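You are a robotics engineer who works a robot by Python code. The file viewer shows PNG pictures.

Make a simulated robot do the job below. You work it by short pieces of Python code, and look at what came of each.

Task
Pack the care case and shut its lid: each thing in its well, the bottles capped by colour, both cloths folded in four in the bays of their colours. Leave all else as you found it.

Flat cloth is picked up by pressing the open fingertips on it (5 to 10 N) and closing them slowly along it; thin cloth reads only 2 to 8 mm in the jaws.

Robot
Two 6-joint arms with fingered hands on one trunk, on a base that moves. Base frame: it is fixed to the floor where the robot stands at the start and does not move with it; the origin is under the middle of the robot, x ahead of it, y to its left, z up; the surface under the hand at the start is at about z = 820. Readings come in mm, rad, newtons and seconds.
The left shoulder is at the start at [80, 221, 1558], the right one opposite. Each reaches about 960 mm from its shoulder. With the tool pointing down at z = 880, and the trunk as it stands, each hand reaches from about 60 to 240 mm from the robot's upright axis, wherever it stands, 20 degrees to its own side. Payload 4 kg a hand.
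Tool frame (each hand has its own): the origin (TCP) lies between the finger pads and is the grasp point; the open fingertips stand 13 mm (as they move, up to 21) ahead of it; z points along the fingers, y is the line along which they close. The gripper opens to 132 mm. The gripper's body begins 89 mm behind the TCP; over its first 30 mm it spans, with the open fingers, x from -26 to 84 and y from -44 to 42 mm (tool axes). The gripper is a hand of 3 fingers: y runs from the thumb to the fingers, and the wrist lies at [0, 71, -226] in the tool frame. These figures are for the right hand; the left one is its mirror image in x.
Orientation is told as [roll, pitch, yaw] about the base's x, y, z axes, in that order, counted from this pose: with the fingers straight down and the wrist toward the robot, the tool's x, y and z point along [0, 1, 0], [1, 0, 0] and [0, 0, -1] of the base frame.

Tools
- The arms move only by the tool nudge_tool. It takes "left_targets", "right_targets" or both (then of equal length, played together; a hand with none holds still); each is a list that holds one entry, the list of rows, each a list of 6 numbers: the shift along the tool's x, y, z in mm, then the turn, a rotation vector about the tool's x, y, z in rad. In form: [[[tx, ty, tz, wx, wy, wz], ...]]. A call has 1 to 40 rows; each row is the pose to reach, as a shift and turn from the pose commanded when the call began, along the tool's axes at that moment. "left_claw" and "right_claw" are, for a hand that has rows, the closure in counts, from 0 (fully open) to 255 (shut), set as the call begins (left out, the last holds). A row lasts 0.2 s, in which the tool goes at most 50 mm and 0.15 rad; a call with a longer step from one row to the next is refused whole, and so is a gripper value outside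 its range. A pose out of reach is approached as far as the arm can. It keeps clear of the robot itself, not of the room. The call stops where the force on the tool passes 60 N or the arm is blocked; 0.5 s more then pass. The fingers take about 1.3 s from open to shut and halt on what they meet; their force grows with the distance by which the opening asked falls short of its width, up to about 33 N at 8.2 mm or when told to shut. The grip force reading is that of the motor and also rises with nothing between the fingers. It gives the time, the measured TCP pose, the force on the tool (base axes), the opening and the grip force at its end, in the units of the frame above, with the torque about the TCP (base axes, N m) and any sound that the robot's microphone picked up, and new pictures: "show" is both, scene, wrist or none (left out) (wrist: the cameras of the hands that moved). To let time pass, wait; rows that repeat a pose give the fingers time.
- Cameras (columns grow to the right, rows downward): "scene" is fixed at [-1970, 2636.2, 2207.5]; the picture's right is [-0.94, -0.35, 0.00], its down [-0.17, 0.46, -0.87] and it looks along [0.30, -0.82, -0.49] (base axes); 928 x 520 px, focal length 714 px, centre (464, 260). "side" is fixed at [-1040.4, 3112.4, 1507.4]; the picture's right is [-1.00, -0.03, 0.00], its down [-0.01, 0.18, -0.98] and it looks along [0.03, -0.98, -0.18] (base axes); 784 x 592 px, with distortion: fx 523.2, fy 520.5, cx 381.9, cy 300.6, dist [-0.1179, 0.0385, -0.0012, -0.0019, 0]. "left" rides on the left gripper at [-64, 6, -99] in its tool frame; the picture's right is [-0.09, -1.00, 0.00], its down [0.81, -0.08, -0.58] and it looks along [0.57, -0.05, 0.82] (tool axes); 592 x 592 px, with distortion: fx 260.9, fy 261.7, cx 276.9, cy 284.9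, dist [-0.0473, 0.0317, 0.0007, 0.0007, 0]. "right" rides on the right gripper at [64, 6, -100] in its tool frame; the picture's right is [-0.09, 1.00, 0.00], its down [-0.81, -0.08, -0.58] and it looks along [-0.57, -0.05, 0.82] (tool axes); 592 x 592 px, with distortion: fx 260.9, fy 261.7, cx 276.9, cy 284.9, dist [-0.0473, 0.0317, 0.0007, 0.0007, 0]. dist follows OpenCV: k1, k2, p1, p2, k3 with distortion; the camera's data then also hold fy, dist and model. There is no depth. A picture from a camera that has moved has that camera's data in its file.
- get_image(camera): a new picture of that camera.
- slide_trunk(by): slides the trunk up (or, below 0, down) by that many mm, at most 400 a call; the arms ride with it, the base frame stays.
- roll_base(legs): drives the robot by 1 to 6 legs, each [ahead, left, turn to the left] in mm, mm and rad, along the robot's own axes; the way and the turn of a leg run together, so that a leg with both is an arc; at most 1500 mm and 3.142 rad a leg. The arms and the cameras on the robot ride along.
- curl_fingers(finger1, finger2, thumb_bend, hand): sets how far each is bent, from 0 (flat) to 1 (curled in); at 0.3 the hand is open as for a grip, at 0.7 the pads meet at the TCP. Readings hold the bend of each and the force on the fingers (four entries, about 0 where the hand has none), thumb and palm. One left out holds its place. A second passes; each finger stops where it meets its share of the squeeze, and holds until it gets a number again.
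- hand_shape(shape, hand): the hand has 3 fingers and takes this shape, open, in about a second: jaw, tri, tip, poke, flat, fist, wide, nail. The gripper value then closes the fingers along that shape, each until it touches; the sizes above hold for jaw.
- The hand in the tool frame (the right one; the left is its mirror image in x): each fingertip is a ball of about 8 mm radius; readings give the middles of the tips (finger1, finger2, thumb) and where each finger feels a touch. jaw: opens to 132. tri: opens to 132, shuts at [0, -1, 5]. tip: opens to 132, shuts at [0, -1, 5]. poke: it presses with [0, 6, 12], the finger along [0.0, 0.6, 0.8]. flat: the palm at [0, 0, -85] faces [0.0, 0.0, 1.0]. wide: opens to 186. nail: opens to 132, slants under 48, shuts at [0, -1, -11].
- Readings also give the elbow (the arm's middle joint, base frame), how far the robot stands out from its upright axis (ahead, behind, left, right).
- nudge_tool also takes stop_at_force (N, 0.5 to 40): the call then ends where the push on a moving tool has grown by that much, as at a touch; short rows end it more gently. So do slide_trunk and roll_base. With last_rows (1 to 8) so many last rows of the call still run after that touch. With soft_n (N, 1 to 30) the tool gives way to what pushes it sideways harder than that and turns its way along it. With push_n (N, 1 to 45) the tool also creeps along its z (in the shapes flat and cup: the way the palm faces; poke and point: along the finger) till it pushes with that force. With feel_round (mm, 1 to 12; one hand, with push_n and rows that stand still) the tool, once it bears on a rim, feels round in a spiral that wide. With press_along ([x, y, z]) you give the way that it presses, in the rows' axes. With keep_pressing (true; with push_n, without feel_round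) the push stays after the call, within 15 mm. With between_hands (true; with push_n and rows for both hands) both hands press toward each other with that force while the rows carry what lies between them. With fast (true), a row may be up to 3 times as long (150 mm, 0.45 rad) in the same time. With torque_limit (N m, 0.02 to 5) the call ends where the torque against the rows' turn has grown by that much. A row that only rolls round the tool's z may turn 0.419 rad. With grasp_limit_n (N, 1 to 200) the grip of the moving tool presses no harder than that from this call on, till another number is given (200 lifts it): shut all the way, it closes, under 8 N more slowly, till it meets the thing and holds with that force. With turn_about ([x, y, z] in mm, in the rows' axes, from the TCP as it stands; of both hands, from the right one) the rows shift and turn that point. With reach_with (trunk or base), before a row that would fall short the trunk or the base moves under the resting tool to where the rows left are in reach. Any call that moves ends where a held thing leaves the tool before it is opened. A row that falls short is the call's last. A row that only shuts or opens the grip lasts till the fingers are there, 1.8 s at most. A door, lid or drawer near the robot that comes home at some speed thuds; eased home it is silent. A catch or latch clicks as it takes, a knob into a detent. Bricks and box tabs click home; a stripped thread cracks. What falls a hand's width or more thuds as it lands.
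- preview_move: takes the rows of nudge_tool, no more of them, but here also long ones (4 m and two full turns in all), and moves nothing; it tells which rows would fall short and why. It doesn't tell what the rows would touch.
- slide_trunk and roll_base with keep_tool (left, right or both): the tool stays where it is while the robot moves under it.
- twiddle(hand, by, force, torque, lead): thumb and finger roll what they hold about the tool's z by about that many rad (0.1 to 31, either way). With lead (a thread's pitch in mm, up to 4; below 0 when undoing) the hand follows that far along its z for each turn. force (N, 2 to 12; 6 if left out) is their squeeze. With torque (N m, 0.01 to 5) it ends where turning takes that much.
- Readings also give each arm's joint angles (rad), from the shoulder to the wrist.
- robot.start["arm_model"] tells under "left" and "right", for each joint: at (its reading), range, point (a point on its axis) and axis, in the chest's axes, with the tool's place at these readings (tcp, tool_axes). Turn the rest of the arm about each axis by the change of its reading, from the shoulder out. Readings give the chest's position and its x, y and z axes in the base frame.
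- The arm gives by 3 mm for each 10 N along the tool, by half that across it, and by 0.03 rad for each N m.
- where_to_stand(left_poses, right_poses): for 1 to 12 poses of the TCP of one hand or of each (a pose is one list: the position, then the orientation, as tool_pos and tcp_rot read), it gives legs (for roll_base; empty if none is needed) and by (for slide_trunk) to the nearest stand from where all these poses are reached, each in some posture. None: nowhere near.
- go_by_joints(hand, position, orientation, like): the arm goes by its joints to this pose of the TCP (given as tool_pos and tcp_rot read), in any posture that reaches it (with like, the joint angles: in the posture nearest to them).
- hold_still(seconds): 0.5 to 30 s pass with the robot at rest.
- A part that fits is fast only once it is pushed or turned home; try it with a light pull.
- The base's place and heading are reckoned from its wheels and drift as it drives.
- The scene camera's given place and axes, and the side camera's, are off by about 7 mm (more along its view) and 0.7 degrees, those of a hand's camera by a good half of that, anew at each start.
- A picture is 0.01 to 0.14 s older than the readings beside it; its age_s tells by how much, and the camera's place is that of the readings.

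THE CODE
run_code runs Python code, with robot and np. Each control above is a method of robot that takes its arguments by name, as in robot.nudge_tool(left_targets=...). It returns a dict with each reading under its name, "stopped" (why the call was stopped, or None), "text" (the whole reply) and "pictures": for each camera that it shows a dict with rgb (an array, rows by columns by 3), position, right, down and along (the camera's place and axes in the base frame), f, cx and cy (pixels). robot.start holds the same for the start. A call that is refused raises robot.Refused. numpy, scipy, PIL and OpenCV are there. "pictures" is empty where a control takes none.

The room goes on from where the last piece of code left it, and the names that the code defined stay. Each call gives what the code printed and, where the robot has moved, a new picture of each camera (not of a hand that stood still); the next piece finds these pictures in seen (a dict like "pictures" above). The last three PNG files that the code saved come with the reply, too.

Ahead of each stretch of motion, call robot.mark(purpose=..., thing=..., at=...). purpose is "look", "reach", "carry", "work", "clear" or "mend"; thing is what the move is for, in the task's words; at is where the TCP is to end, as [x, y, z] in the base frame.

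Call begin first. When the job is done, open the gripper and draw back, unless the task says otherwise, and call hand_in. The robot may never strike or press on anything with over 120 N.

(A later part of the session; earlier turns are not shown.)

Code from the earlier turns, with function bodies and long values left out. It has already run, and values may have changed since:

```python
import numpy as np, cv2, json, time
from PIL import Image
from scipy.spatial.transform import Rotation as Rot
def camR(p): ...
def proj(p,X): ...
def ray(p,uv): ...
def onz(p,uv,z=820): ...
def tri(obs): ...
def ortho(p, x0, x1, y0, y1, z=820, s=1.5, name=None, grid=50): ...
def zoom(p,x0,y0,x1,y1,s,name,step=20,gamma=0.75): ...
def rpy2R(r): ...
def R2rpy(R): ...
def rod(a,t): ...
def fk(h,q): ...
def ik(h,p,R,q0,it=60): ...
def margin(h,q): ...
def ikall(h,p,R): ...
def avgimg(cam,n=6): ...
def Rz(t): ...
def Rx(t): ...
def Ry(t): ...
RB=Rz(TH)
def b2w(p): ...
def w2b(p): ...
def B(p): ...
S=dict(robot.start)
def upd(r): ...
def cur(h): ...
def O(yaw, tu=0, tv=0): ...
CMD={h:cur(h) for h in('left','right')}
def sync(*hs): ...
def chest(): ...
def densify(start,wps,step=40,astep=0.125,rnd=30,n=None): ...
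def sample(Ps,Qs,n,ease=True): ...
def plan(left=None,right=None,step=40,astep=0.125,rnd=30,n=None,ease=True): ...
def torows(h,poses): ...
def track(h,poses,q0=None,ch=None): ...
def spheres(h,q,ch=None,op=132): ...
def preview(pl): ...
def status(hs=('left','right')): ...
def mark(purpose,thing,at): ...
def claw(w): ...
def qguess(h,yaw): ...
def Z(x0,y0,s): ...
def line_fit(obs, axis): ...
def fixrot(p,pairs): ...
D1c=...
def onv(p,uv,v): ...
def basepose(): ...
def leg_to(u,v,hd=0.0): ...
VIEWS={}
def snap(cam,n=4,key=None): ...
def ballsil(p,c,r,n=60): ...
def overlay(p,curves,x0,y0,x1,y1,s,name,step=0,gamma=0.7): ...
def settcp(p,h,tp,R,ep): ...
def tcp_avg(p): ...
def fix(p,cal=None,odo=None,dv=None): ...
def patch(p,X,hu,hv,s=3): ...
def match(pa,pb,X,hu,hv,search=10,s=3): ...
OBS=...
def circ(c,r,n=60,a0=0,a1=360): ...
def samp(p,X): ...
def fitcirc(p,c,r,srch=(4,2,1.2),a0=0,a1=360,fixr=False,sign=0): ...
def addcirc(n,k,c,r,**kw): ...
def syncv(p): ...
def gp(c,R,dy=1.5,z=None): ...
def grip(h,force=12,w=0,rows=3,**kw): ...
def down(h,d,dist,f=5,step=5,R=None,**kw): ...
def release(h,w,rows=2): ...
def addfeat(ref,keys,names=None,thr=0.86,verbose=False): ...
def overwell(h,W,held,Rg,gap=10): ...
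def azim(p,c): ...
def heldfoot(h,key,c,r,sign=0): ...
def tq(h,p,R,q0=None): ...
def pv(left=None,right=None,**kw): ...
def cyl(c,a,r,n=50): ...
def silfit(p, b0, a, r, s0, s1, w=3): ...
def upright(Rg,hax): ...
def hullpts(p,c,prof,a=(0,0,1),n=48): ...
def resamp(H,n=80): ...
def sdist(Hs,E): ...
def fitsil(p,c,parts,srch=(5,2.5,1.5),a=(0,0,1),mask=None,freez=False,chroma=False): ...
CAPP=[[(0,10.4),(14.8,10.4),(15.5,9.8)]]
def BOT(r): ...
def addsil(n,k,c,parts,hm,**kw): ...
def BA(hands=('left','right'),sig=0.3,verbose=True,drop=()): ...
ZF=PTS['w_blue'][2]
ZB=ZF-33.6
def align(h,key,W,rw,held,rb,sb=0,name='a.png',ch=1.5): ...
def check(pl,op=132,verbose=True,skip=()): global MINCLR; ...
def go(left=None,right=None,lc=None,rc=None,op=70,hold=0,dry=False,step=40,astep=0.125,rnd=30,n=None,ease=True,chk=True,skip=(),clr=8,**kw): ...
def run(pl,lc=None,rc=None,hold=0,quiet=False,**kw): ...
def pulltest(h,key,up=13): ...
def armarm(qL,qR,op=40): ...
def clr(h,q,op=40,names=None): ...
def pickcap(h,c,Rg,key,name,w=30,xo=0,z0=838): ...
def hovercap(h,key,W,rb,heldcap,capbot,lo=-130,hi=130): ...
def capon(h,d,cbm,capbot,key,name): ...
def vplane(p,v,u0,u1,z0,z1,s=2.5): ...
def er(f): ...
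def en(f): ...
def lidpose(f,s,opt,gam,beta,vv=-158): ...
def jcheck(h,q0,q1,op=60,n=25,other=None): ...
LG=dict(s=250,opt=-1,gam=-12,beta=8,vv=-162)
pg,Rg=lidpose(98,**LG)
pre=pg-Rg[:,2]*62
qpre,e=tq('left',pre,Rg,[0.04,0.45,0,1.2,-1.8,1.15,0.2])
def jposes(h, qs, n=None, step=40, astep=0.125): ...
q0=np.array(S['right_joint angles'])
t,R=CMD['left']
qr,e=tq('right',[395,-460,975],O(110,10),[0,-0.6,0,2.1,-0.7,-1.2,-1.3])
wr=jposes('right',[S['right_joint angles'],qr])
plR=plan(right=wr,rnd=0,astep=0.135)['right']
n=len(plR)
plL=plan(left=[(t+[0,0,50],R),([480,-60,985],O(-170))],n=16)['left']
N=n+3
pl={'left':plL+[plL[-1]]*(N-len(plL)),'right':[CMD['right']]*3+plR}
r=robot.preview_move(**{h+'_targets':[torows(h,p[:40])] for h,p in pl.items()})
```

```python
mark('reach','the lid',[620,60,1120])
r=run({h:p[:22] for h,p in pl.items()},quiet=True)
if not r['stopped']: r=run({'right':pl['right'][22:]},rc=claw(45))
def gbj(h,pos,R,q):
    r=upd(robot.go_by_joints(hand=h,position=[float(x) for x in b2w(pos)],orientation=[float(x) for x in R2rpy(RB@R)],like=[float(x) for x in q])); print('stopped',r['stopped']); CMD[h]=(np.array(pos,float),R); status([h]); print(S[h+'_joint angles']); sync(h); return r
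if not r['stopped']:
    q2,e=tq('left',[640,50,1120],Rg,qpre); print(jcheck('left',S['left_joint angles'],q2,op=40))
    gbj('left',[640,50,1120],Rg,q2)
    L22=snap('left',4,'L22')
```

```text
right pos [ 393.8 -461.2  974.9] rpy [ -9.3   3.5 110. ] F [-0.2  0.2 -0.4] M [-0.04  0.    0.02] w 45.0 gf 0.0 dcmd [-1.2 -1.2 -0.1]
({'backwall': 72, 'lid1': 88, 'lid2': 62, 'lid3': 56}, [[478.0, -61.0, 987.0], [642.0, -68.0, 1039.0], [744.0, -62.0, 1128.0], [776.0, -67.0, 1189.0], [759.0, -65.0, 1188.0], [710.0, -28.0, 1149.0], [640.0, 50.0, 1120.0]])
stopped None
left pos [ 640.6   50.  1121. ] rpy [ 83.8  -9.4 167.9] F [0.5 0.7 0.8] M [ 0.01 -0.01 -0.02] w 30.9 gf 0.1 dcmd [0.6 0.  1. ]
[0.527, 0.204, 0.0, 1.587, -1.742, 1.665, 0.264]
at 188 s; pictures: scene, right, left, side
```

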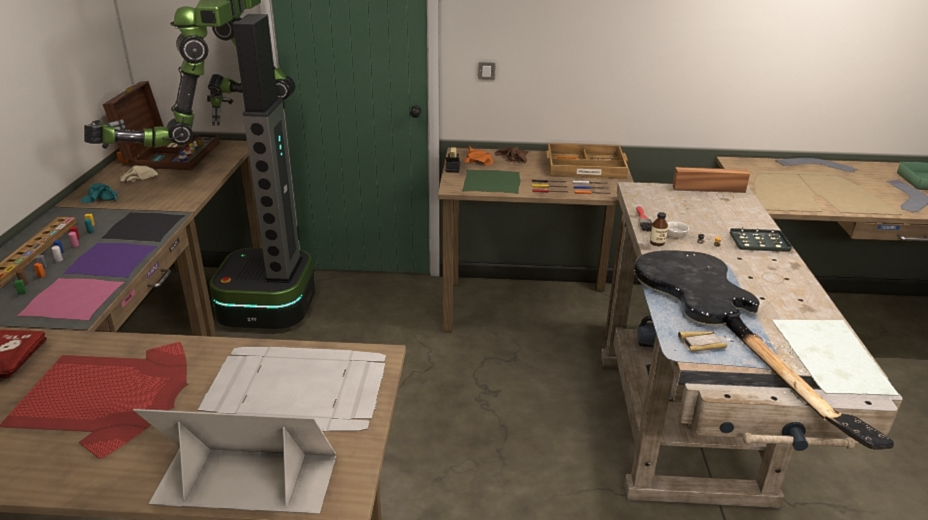

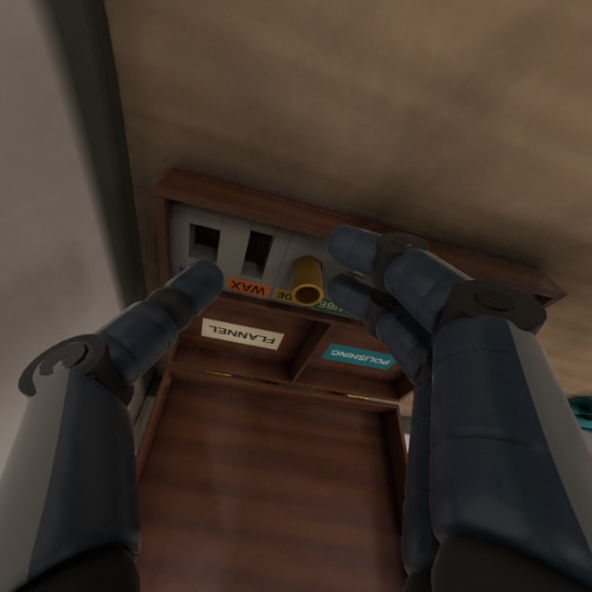

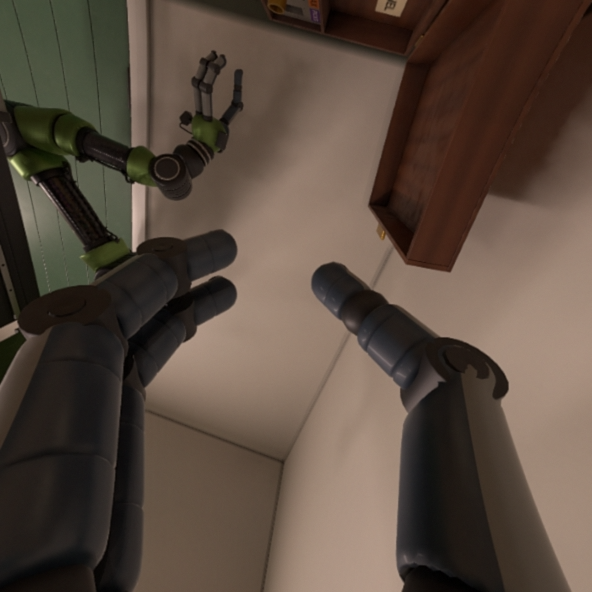

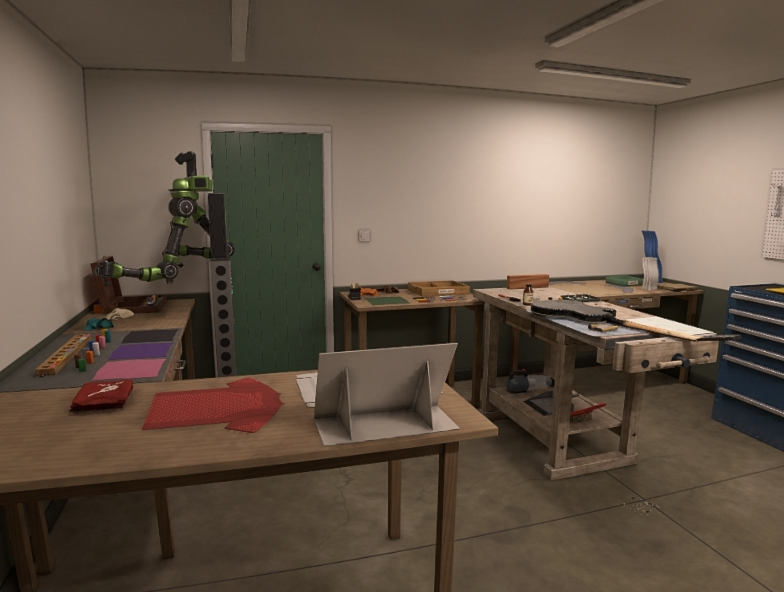

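```python
p=fix(L22); print('lid corners',onv(p,(406.5,263),-154.5),onv(p,(451,271),-154.5),'far',onv(p,(368.5,206),-559))
syncv(L22); mark('reach','the lid',pre)
r=go(left=[(pre+[-15,45,0],Rg),(pre,Rg)],lc=claw(76),op=76)
L23=snap('left',4,'L23'); p=fix(L23)
Image.fromarray(vplane(p,-154.5,720,850,1020,1180,5)).save('a.png')
zoom(L22,350,190,460,285,7,'b.png',step=10,gamma=0.55)
```

```text
lid corners [ 762.45 -154.5  1150.02] [ 810.59 -154.5  1143.1 ] far [ 766.57 -559.   1152.04]
left 8 rows; ikerr 0.000 margin 0.39 dq 0.09 qend [ 0.14  0.51  1.12 -1.79  1.26  0.18] {'backwall': (8, 'body', 7), 'lid3': (35, 'fing', 7)}
NOT RUN: clearance 7.9423189316548815
at 188 s; pictures: a.png, b.png
```

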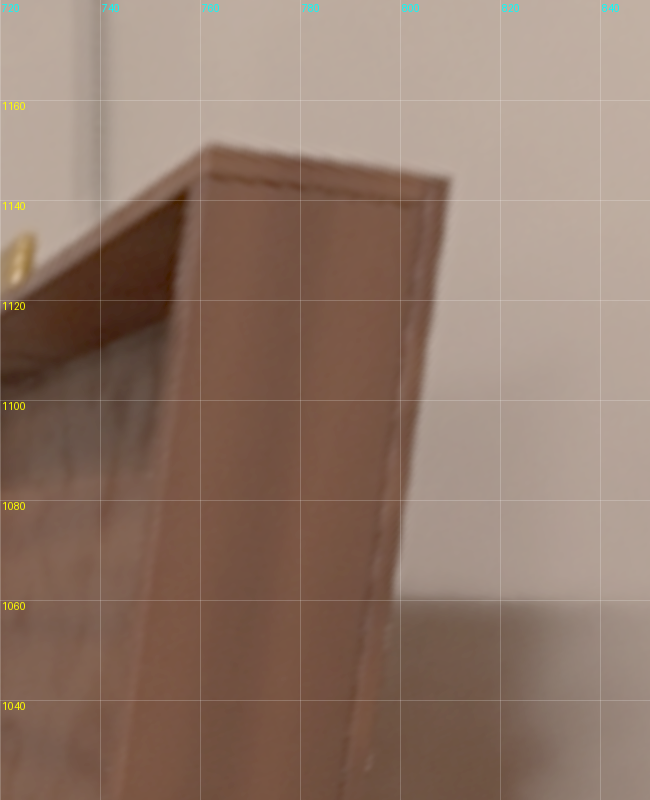

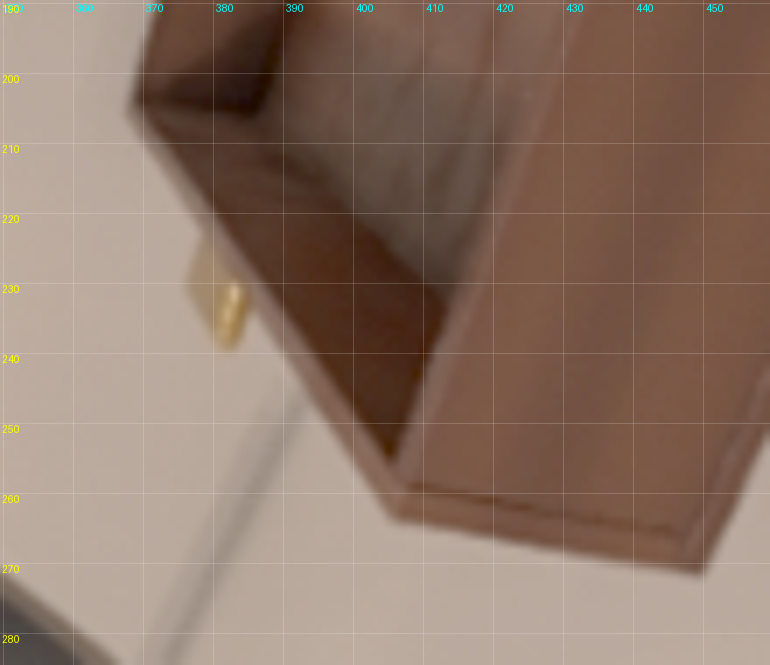

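```python
p=fix(L22)
for v in(-600,-615,-630): print(v,onv(p,(371.5,284),v),onv(p,(283,460),v))
print(line_fit([(p,(371.5,284)),(p,(283,460)),(D1c,(96,255)),(D1c,(85,75))],2))
LD=49.5
pg,Rg=lidpose(98,**LG); pre=pg-Rg[:,2]*50
r=go(left=[(pre+[-15,45,0],Rg),(pre,Rg)],lc=claw(76),op=76,clr=4)
L23=snap('left',4,'L23'); p=fix(L23)
Image.fromarray(vplane(p,-154.5,720,850,1020,1180,5)).save('a.png')
```

```text
-600 [ 871.94 -600.   1364.91] [ 872.74 -600.   2382.49]
-615 [ 876.47 -615.   1370.88] [ 877.29 -615.   2409.01]
-630 [ 881.   -630.   1376.85] [ 881.83 -630.   2435.52]
(array([ 857.01, -548.42]), array([ 0.6, -0.1, -7.9,  7.4]))
left 8 rows; ikerr 0.000 margin 0.39 dq 0.09 qend [ 0.12  0.49  1.14 -1.79  1.24  0.19] {'backwall': (11, 'body', 7), 'lid2': (41, 'fing', 7), 'lid3': (24, 'fing', 7)}
left pos [ 792.4 -112.1 1112.6] rpy [ 83.9  -9.5 168.1] F [ 0.2 -0.2 -0.2] M [0.01 0.02 0.  ] w 77.3 gf 0.1 dcmd [ 0.8  1.5 -0.8]
at 191 s; pictures: scene, left, side, a.png
```

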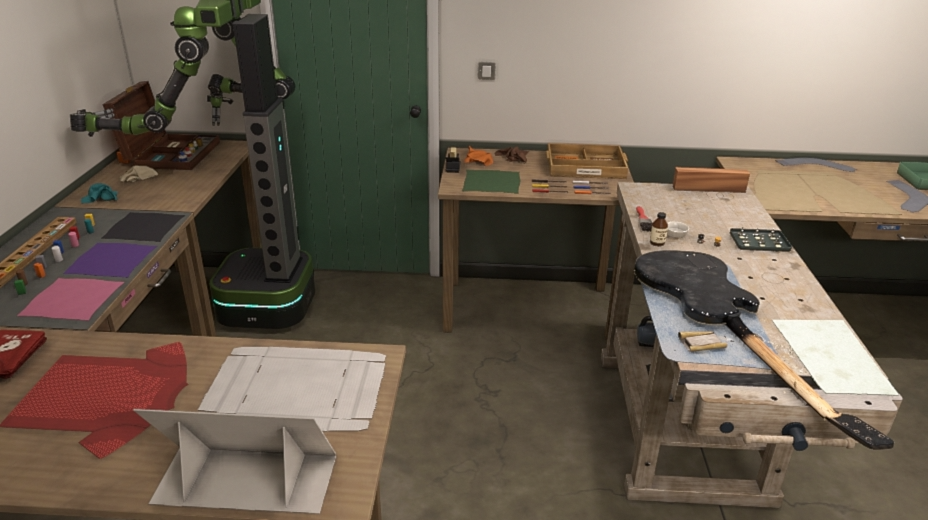

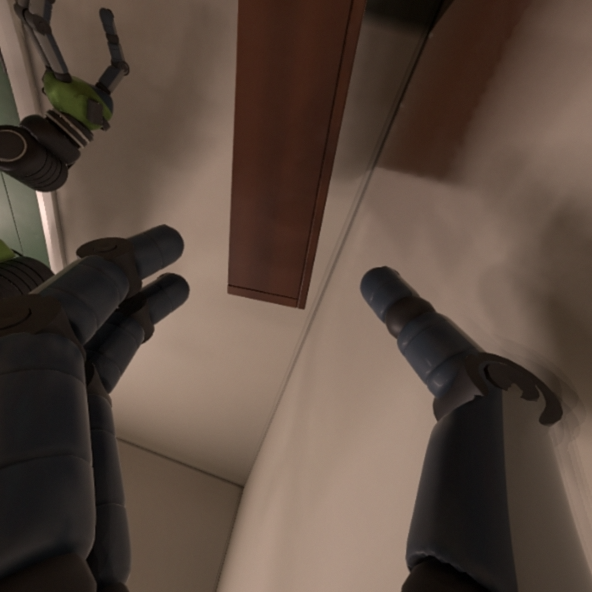

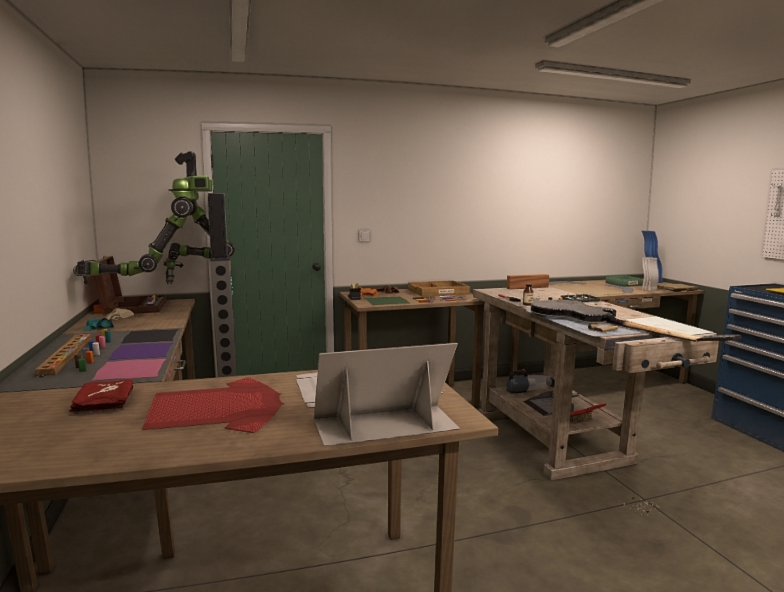

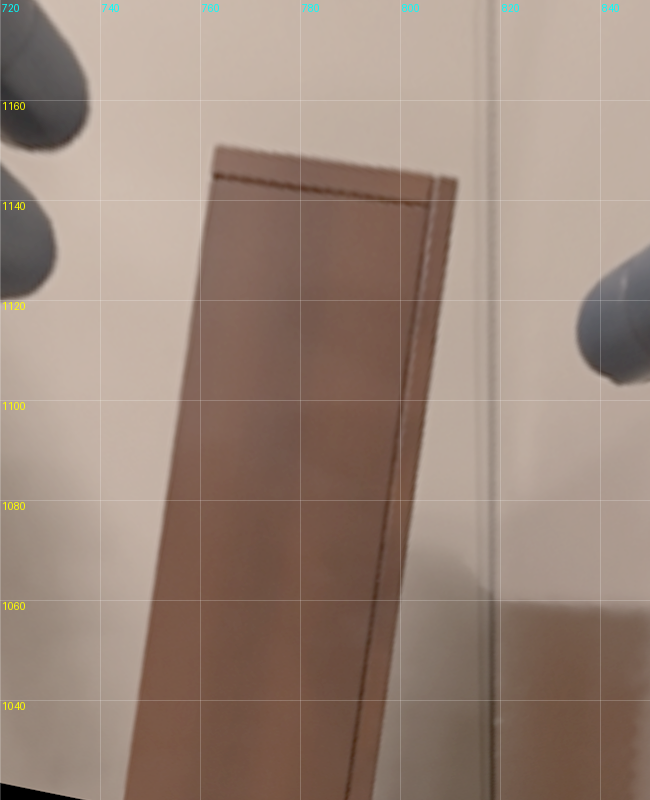

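```python
OBS['backwall']=([873,-2000,0],[2000,2000,3000])
HG=np.array([722.,0,864]); LG=dict(s=250,opt=-1,gam=-12,beta=5,vv=-162.5)
pg,Rg=lidpose(98,**LG); print([(pg+Rg@x).round(1) for x in([-12,32,5],[12,32,5],[0,-32,3.5])])
syncv(L23); mark('reach','the lid',pg)
r=go(left=[(pg,Rg)],step=14,chk=False,stop_at_force=4)
grip('left',10,rows=4); print(S.get('left_touch'))
```

```text
[array([ 747.6, -159.7, 1100.9]), array([ 751. , -161.8, 1124.6]), array([ 811.5, -172.5, 1103. ])]
left pos [ 781.5 -161.7 1108. ] rpy [ 86.6  -9.1 167.9] F [0.3 0.1 0.7] M [-0.01  0.06 -0.01] w 77.3 gf 0.1 dcmd [ 0.2  0.8 -0.1]
left pos [ 780.1 -163.4 1106.8] rpy [ 86.5  -9.  168.1] F [ 2.4 -1.5  0.7] M [0.03 0.   0.06] w 46.4 gf 9.5 dcmd [-1.2 -0.9 -1.3]
tips [[-11.7, 30.7, 5.6], [12.1, 29.8, 6.2], [0.3, -33.5, 3.6]] [4.7, 4.1, 0.0, 0.0, 10.1, 0.0]
[[-12.4, 25.2, 4.4], [10.7, 25.3, 1.4], [0.2, -26.0, 4.8]]
at 195 s; pictures: scene, left, side
```

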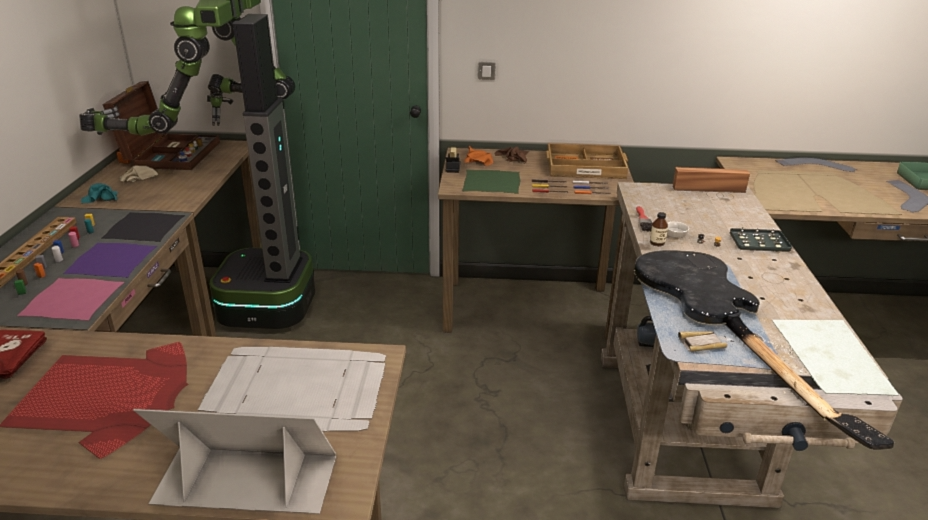

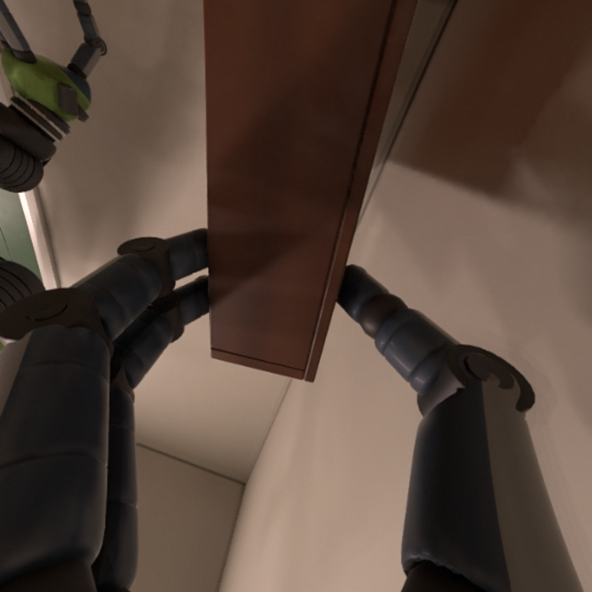

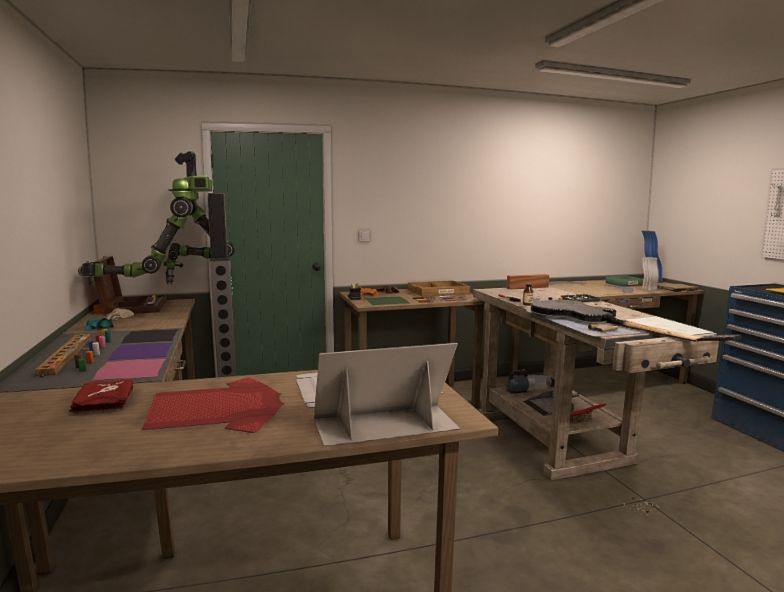

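```python
LIDREF=(CMD['left'][0].copy(),CMD['left'][1].copy(),98.); LIDF=98.
def lidat(f):
    p0,Ra,f0=LIDREF; Q=Ry(np.radians(f-f0)); h=HG+[0,p0[1],0]; return h+Q@(p0-h),Q@Ra
print(lidat(50)[0],lidpose(50,**LG)[0])
def lidmove(f1,dps=4.5,**kw):
    global LIDF
    n=int(np.ceil(abs(f1-LIDF)/dps))+2; w=np.ones(n); w[0]=0.4; w[-1]=0.3; w[-2]=0.7; fs=LIDF+(f1-LIDF)*np.cumsum(w)/w.sum()
    pl={'left':[lidat(f) for f in fs]}
    r=robot.preview_move(left_targets=[torows('left',pl['left'])])
    if 'short' in r['text']: print('NOT RUN',r['text']); return None
    r=run(pl,**kw); LIDF=f1; F=RB.T@np.array(S['left_wrist_force']); print('radial %.1f normal %.1f v %.1f'%(F@er(f1),F@en(f1),F[1]),S['left_finger forces']); return r
mark('work','the lid',lidat(62)[0]); r=lidmove(62)
```

```text
[ 580.26 -162.5  1071.42] [ 580.26 -162.5  1071.42]
left pos [ 625.8 -164.3 1097.8] rpy [ 78.6  26.1 166.8] F [ 0.6 -3.7 -2. ] M [-0.04  0.02  0.18] w 46.0 gf 9.7 dcmd [-0.7 -1.8  1.4]
radial -2.1 normal -0.4 v -3.7 [5.1, 5.5, 0.1, 0.0, 9.7, 0.1]
at 198 s; pictures: scene, left, side
```

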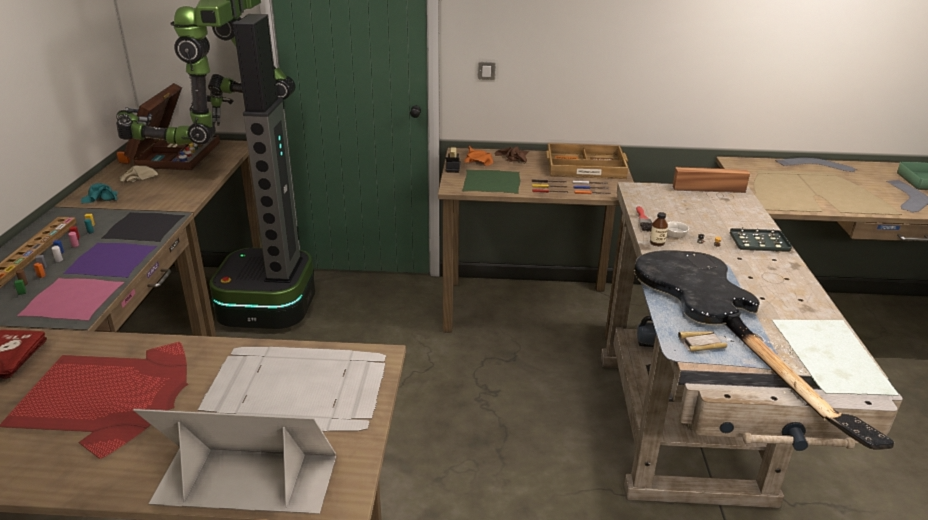

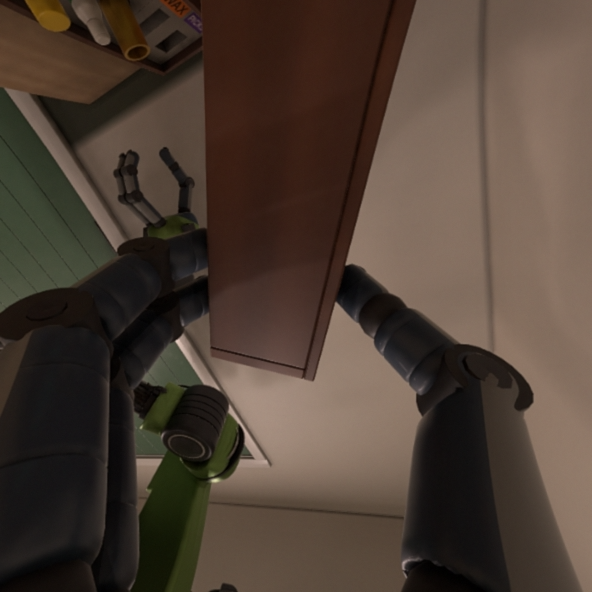

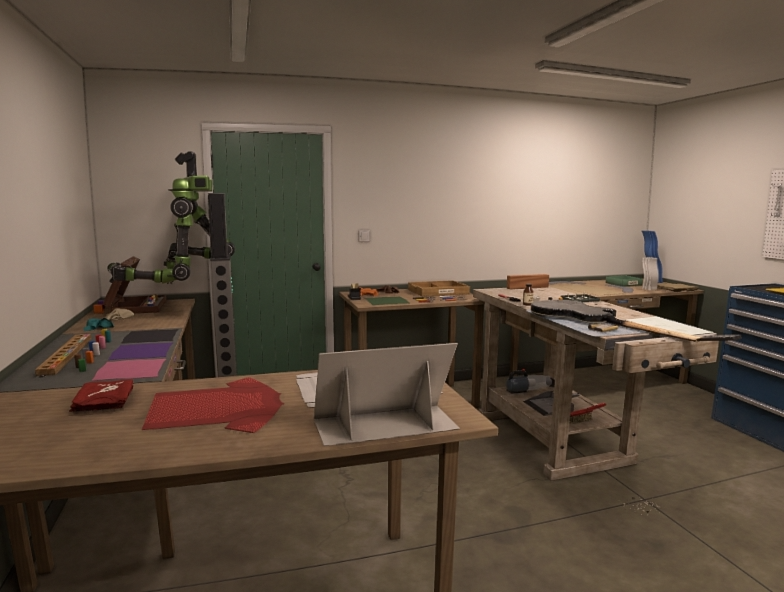

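```python
check({'left':[lidat(f) for f in np.linspace(62,10,14)]},op=50,skip=('lid1','lid2','lid3','case'))
mark('work','the lid',lidat(10)[0]); r=lidmove(10)
for k in('lid1','lid2','lid3'): OBS[k+'_open']=None
LIDOPEN={k:OBS.pop(k) for k in('lid1','lid2','lid3')}
for k in('lid1','lid2','lid3'): OBS.pop(k+'_open')
LIDLOW={'lidA':([418,-560,860],[560,-154,968]),'lidB':([560,-560,860],[732,-154,945])}; OBS.update(LIDLOW)
S2=snap('scene',6); zoom(S2,85,105,250,190,7,'a.png',step=10,gamma=0.6)
```

```text
left 14 rows; ikerr 0.000 margin 0.30 dq 0.11 qend [ 0.08 -0.24  1.33 -1.11  1.71 -1.85] {'bench': (37, 'wrist', 13)}
left pos [ 478.5 -163.7  932.8] rpy [ 39.1  73.9 133.2] F [ 0.5 -5.  -3.1] M [-0.07  0.03  0.05] w 45.8 gf 9.7 dcmd [-1.6 -1.2  1. ]
radial -1.0 normal -3.0 v -5.0 [6.0, 5.9, 0.1, 0.1, 8.5, 0.0]
at 201 s; pictures: scene, left, side, a.png
```

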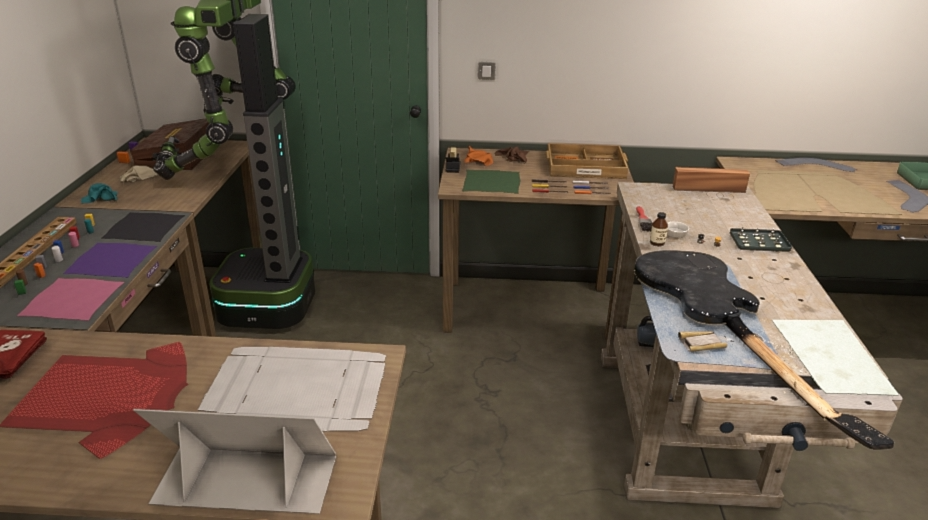

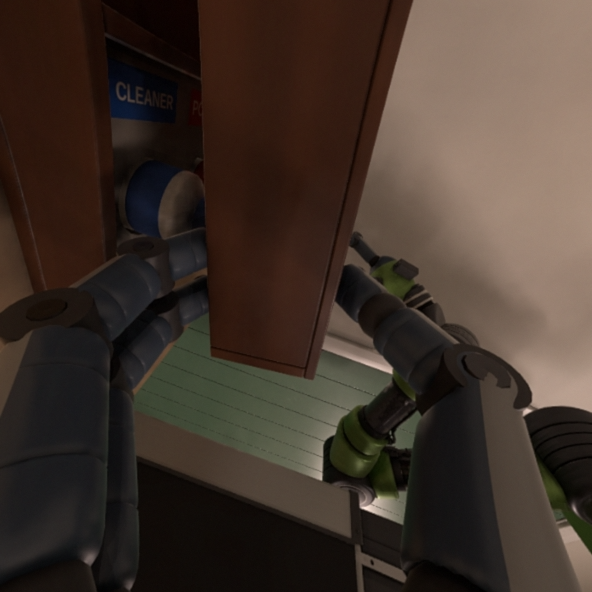

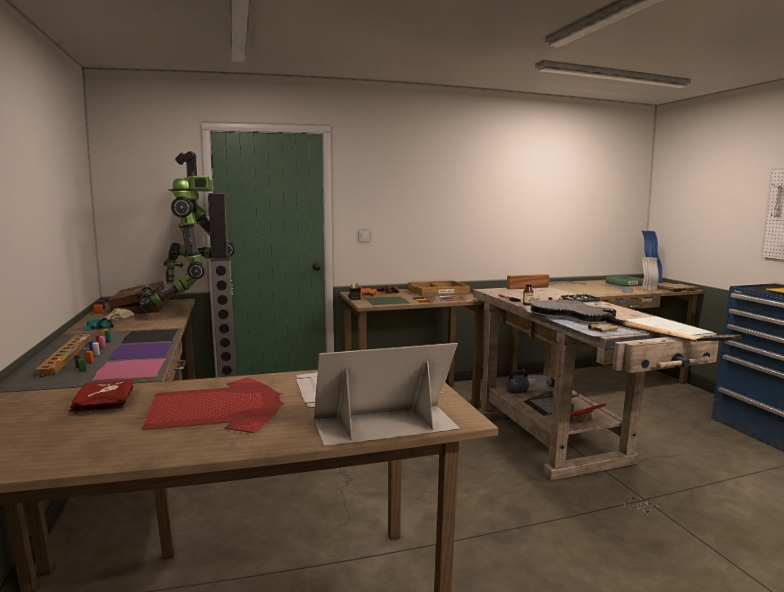

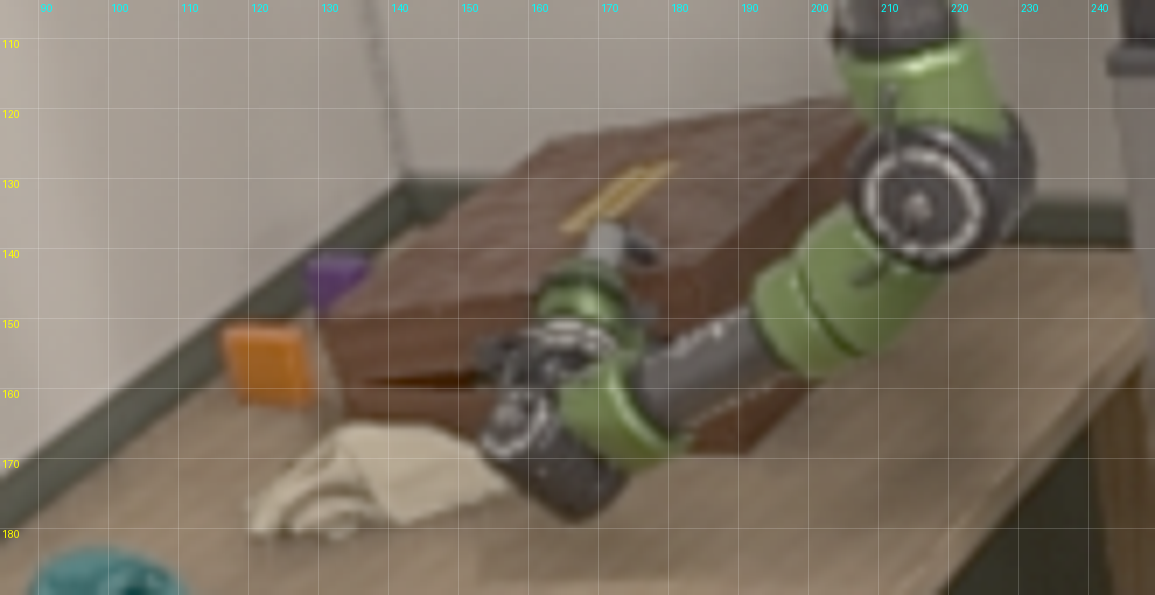

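```python
sync('right')
mark('reach','the wax and the picks',[760,-340,985])
r=go(right=[([392,-455,1012],O(120,12)),([520,-420,1015],O(122,10)),([755,-345,985],O(112,8))],op=46)
R30=snap('right',4,'R30'); p=fix(R30)
ortho(p,700,890,-610,-150,z=845,s=2.6,name='a.png',grid=20)
```

```text
right 13 rows; ikerr 0.021 margin 0.00 dq 0.14 qend [-0.22  0.3   1.58 -0.72 -1.61 -1.82] {'lidA': (13, 'fing', 0), 'lidB': (23, 'fing', 12)}
NOT RUN: ik
at 201 s; pictures: a.png
```

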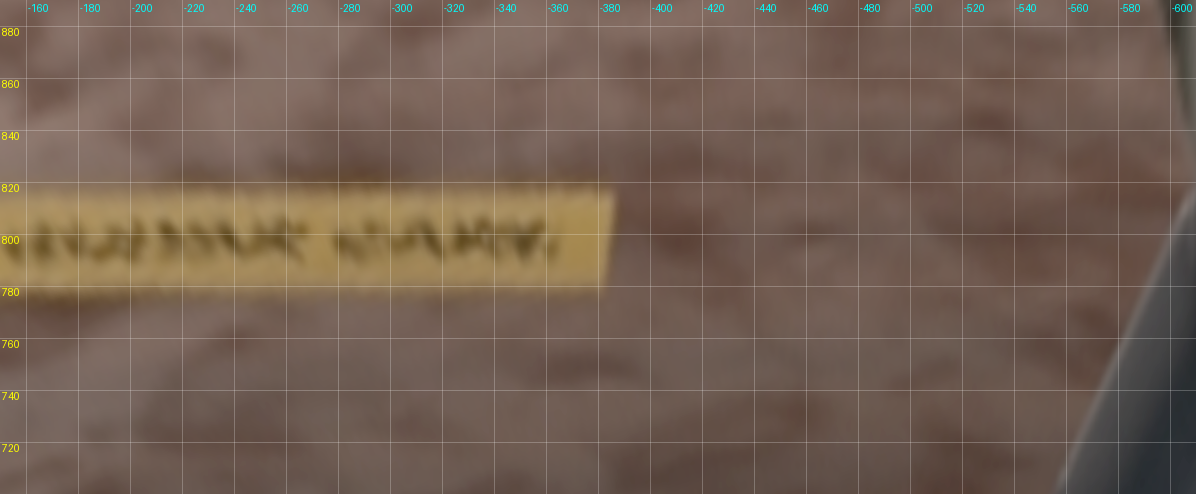

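```python
r=go(right=[([402,-457,1008],O(118,6)),([520,-425,1012],O(125,6)),([755,-345,985],O(112,8))],op=46)
R30=snap('right',4,'R30'); p=fix(R30)
ortho(p,700,890,-610,-150,z=845,s=2.6,name='a.png',grid=20)
```

```text
right 13 rows; ikerr 0.000 margin 0.02 dq 0.13 qend [-0.22  0.3   1.58 -0.72 -1.61 -1.82] {'lidA': (11, 'fing', 0), 'lidB': (23, 'fing', 12)}
right pos [ 755.7 -344.9  984.3] rpy [ -7.2   3.  111.7] F [ 0.   0.  -0.1] M [-0.01  0.01 -0.01] w 45.1 gf 0.1 dcmd [ 0.7  0.1 -0.7]
at 205 s; pictures: scene, right, side, a.png
```

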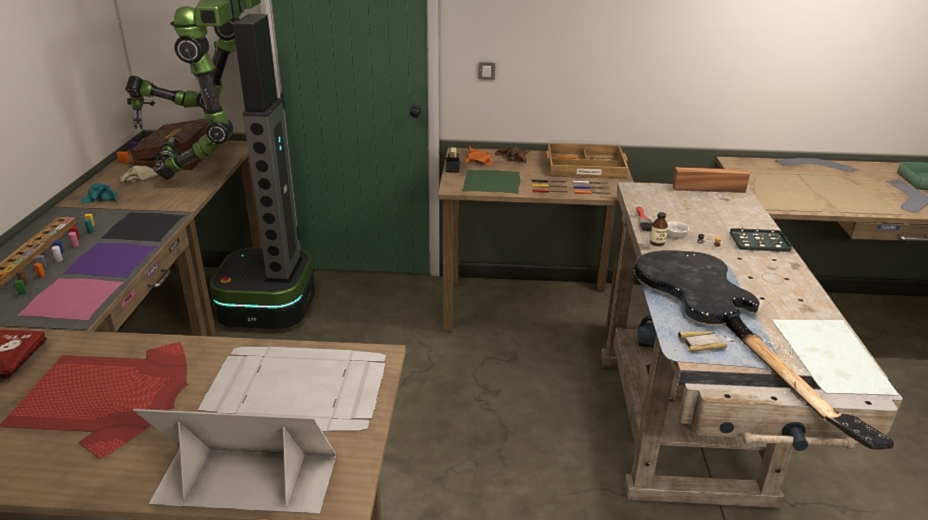

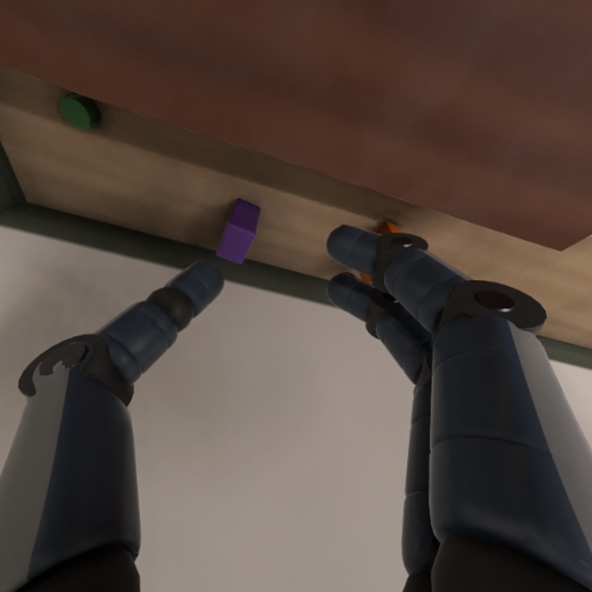

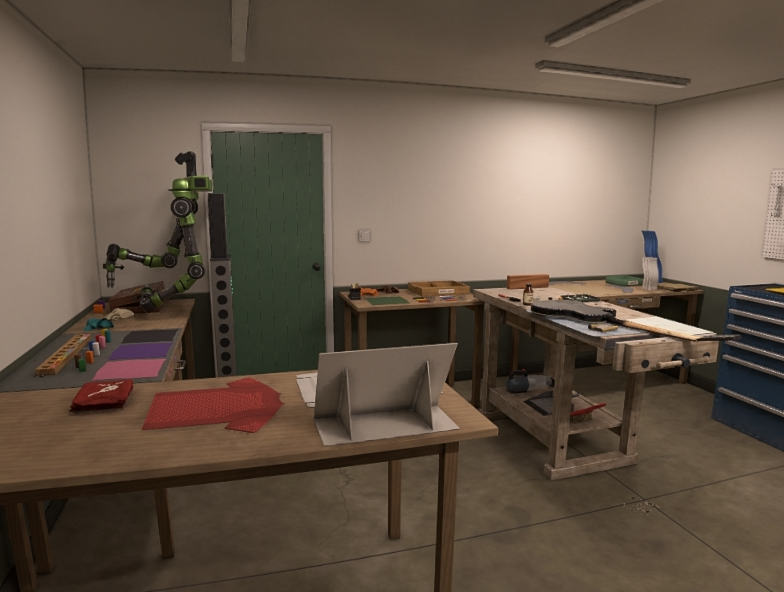

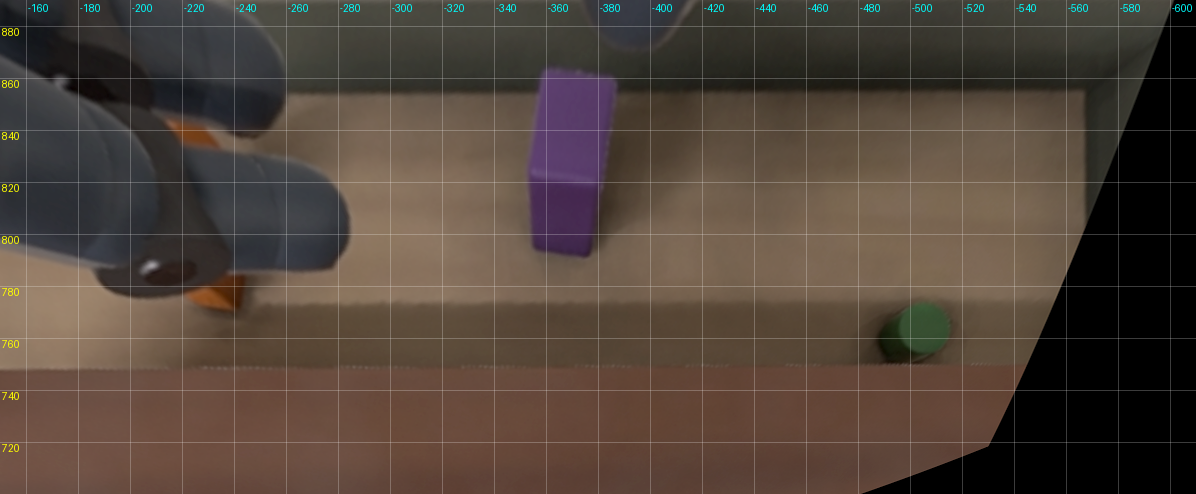

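```python
p=fix(R30); print(p['position'])
gc=fitsil(p,onz(p,(79,111),ZB+8)-[0,0,8],CAPP,chroma=True); print('green cap',gc)
def golid(right,f1,**kw):
    global LIDF
    pl=plan(right=right,**{k:kw.pop(k) for k in('step','astep','rnd') if k in kw}); n=len(pl['right']); pl['left']=[lidat(LIDF+(f1-LIDF)*(i+1)/n) for i in range(n)]
    res=check({'right':pl['right']},op=kw.pop('op',46))
    if max(e for q,e in res['right'])>0.01 or MINCLR<kw.pop('clr',4): print('NOT RUN'); return None
    r=robot.preview_move(**{h+'_targets':[torows(h,p)] for h,p in pl.items()})
    if 'short' in r['text']: print('NOT RUN',r['text']); return None
    LIDF=f1; return run(pl,**kw)
LIDLOW={'lidA':([420,-560,860],[560,-154,950]),'lidB':([560,-560,860],[660,-154,935]),'lidC':([660,-560,860],[729,-154,922])}; OBS.update(LIDLOW)
syncv(R30); Rg=O(83)@Ry(np.radians(-9)); print(Rg[:,2]); pk=np.array([823,-369,871.])
mark('reach','the picks',pk+[-8,0,42])
r=golid([(pk+[-18,4,80],Rg),(pk+[-8,0,42],Rg)],7,clr=2)
R31=snap('right',4,'R31'); ortho(fix(R31),780,870,-410,-330,z=871,s=8,name='a.png',grid=10)
```

```text
[ 685.42 -360.89 1065.25]
green cap (array([ 768.23, -513.47,  818.14]), 0.19, 0.32)
[ 0.16 -0.02 -0.99]
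right 8 rows; ikerr 0.000 margin 0.29 dq 0.10 qend [-0.16  0.55  1.   -0.71 -1.62 -1.24] {'backwall': (26, 'wrist', 7), 'lidC': (41, 'fing', 1)}
right pos [ 814.  -367.7  913.1] rpy [-9.  -0.1 83. ] F [ 0.6 -0.4  0.5] M [-0.    0.02  0.02] w 45.1 gf 0.1 dcmd [-1.   1.3  0.1]
left pos [ 475.3 -163.1  919.1] rpy [ 30.3  75.6 124.8] F [-0.4 -5.1 -2.7] M [-0.17  0.03  0.06] w 46.2 gf 9.8 dcmd [-1.5 -0.6  0.1]
at 207 s; pictures: scene, right, left, side, a.png
```

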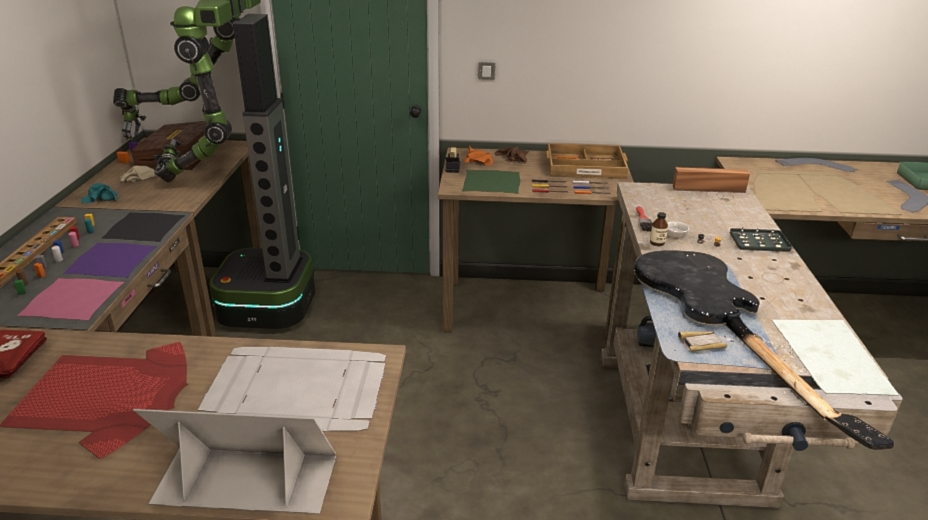

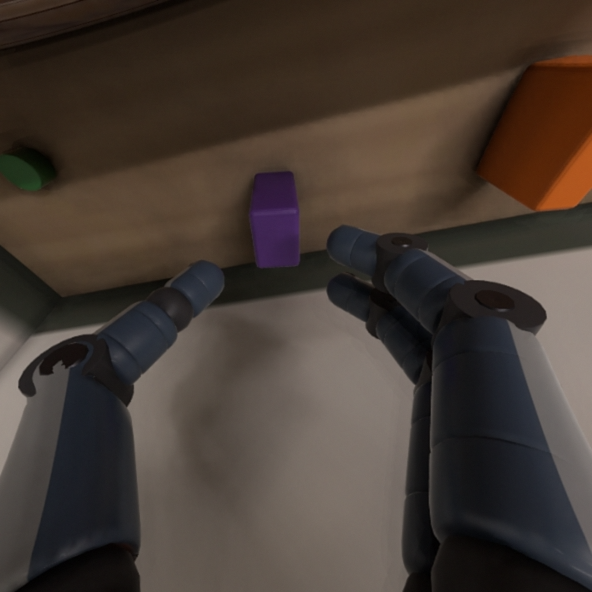

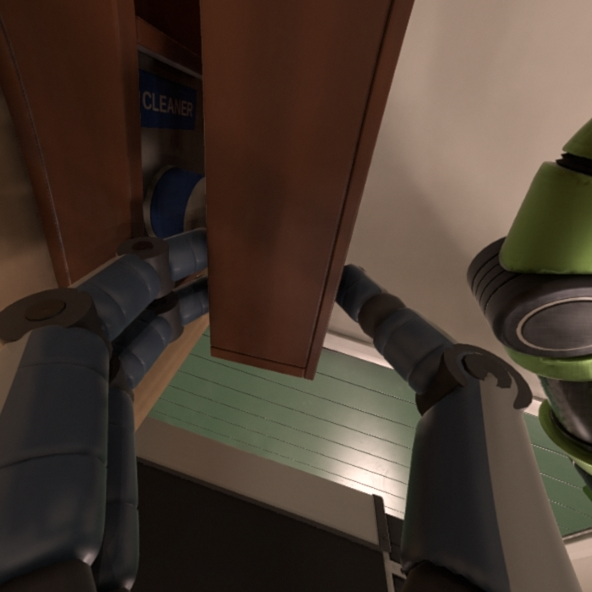

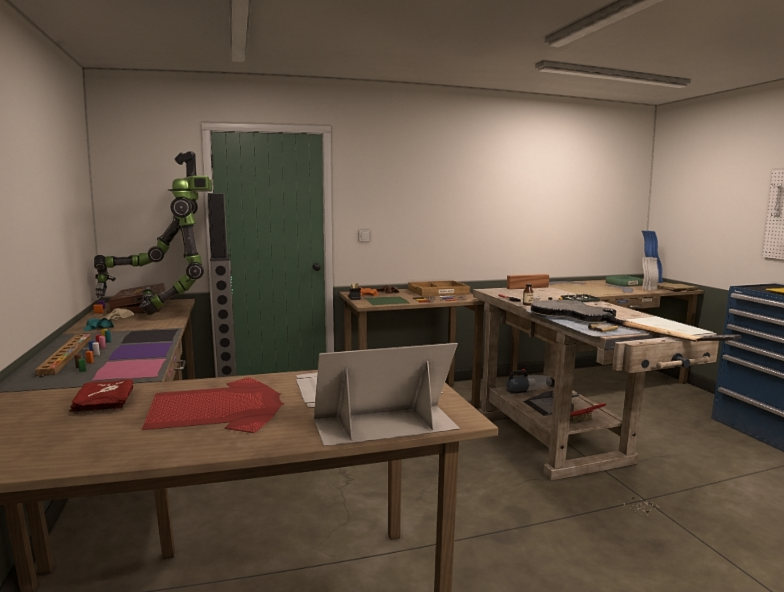

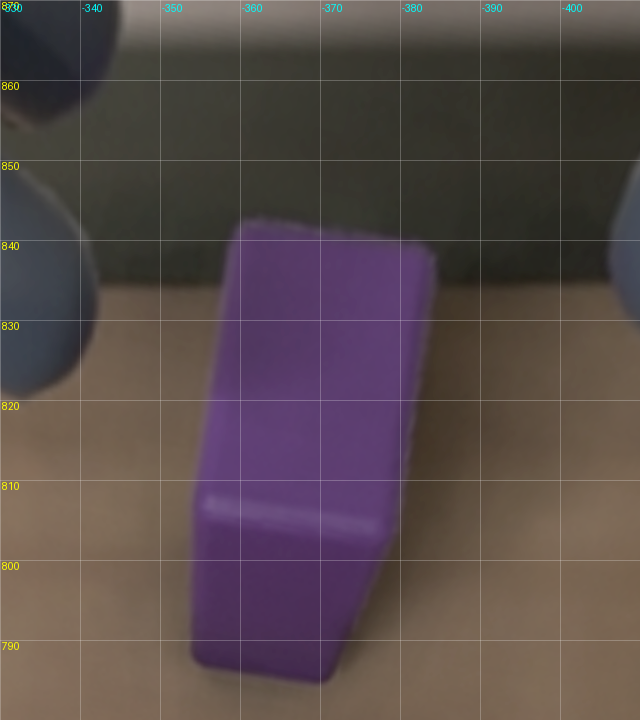

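```python
syncv(R31); YP=81.7; Rg=O(YP)@Ry(np.radians(-9)); pk=np.array([823,-369.5,871.]); g=pk-[0,0,11]-Rg[:,2]*4.3
mark('reach','the picks',g)
go(right=[(g+[-3,0,26],Rg),(g,Rg)],rc=claw(42),step=14,rnd=8,chk=False,stop_at_force=5)
grip('right',14,rows=4)
R32=snap('right',4,'R32'); p=fix(R32); syncv(R32)
def rect(c,a,b,ang):
    Q=Rz(np.radians(ang)); return np.array([np.array(c)+Q@[sx*a/2,sy*b/2,0] for sx,sy in((1,1),(1,-1),(-1,-1),(-1,1),(1,1))])
def dens(Pl,n=8): return np.vstack([np.linspace(a,b,n) for a,b in zip(Pl[:-1],Pl[1:])])
overlay(p,[proj(p,dens(rect(pk,37.5,25.4,YP-90))),proj(p,dens(rect([pk[0],pk[1],ZB],37.5,25.4,YP-90)))],215,180,345,350,5.5,'a.png',gamma=0.55)
ortho(fix(VIEWS['R5']),445,520,-540,-440,z=ZF,s=8,name='b.png',grid=10)
```

```text
right pos [ 822.6 -369.7  865.6] rpy [-9.2  0.3 81.8] F [-0.3 -0.6  0. ] M [-0.01 -0.01 -0.02] w 41.7 gf 0.0 dcmd [ 0.3 -0.3  1.4]
right pos [ 822.6 -369.7  865.7] rpy [-9.2  0.2 81.8] F [-0.5  0.6  0.3] M [ 0.01  0.01 -0.03] w 22.2 gf 14.5 dcmd [ 0.3 -0.3  1.5]
tips [[12.1, 18.3, 5.6], [-11.7, 17.7, 5.4], [0.3, -20.5, 2.7]] [7.0, 6.5, 0.0, 0.1, 13.3, 0.0]
at 211 s; pictures: scene, right, side, a.png, b.png
```

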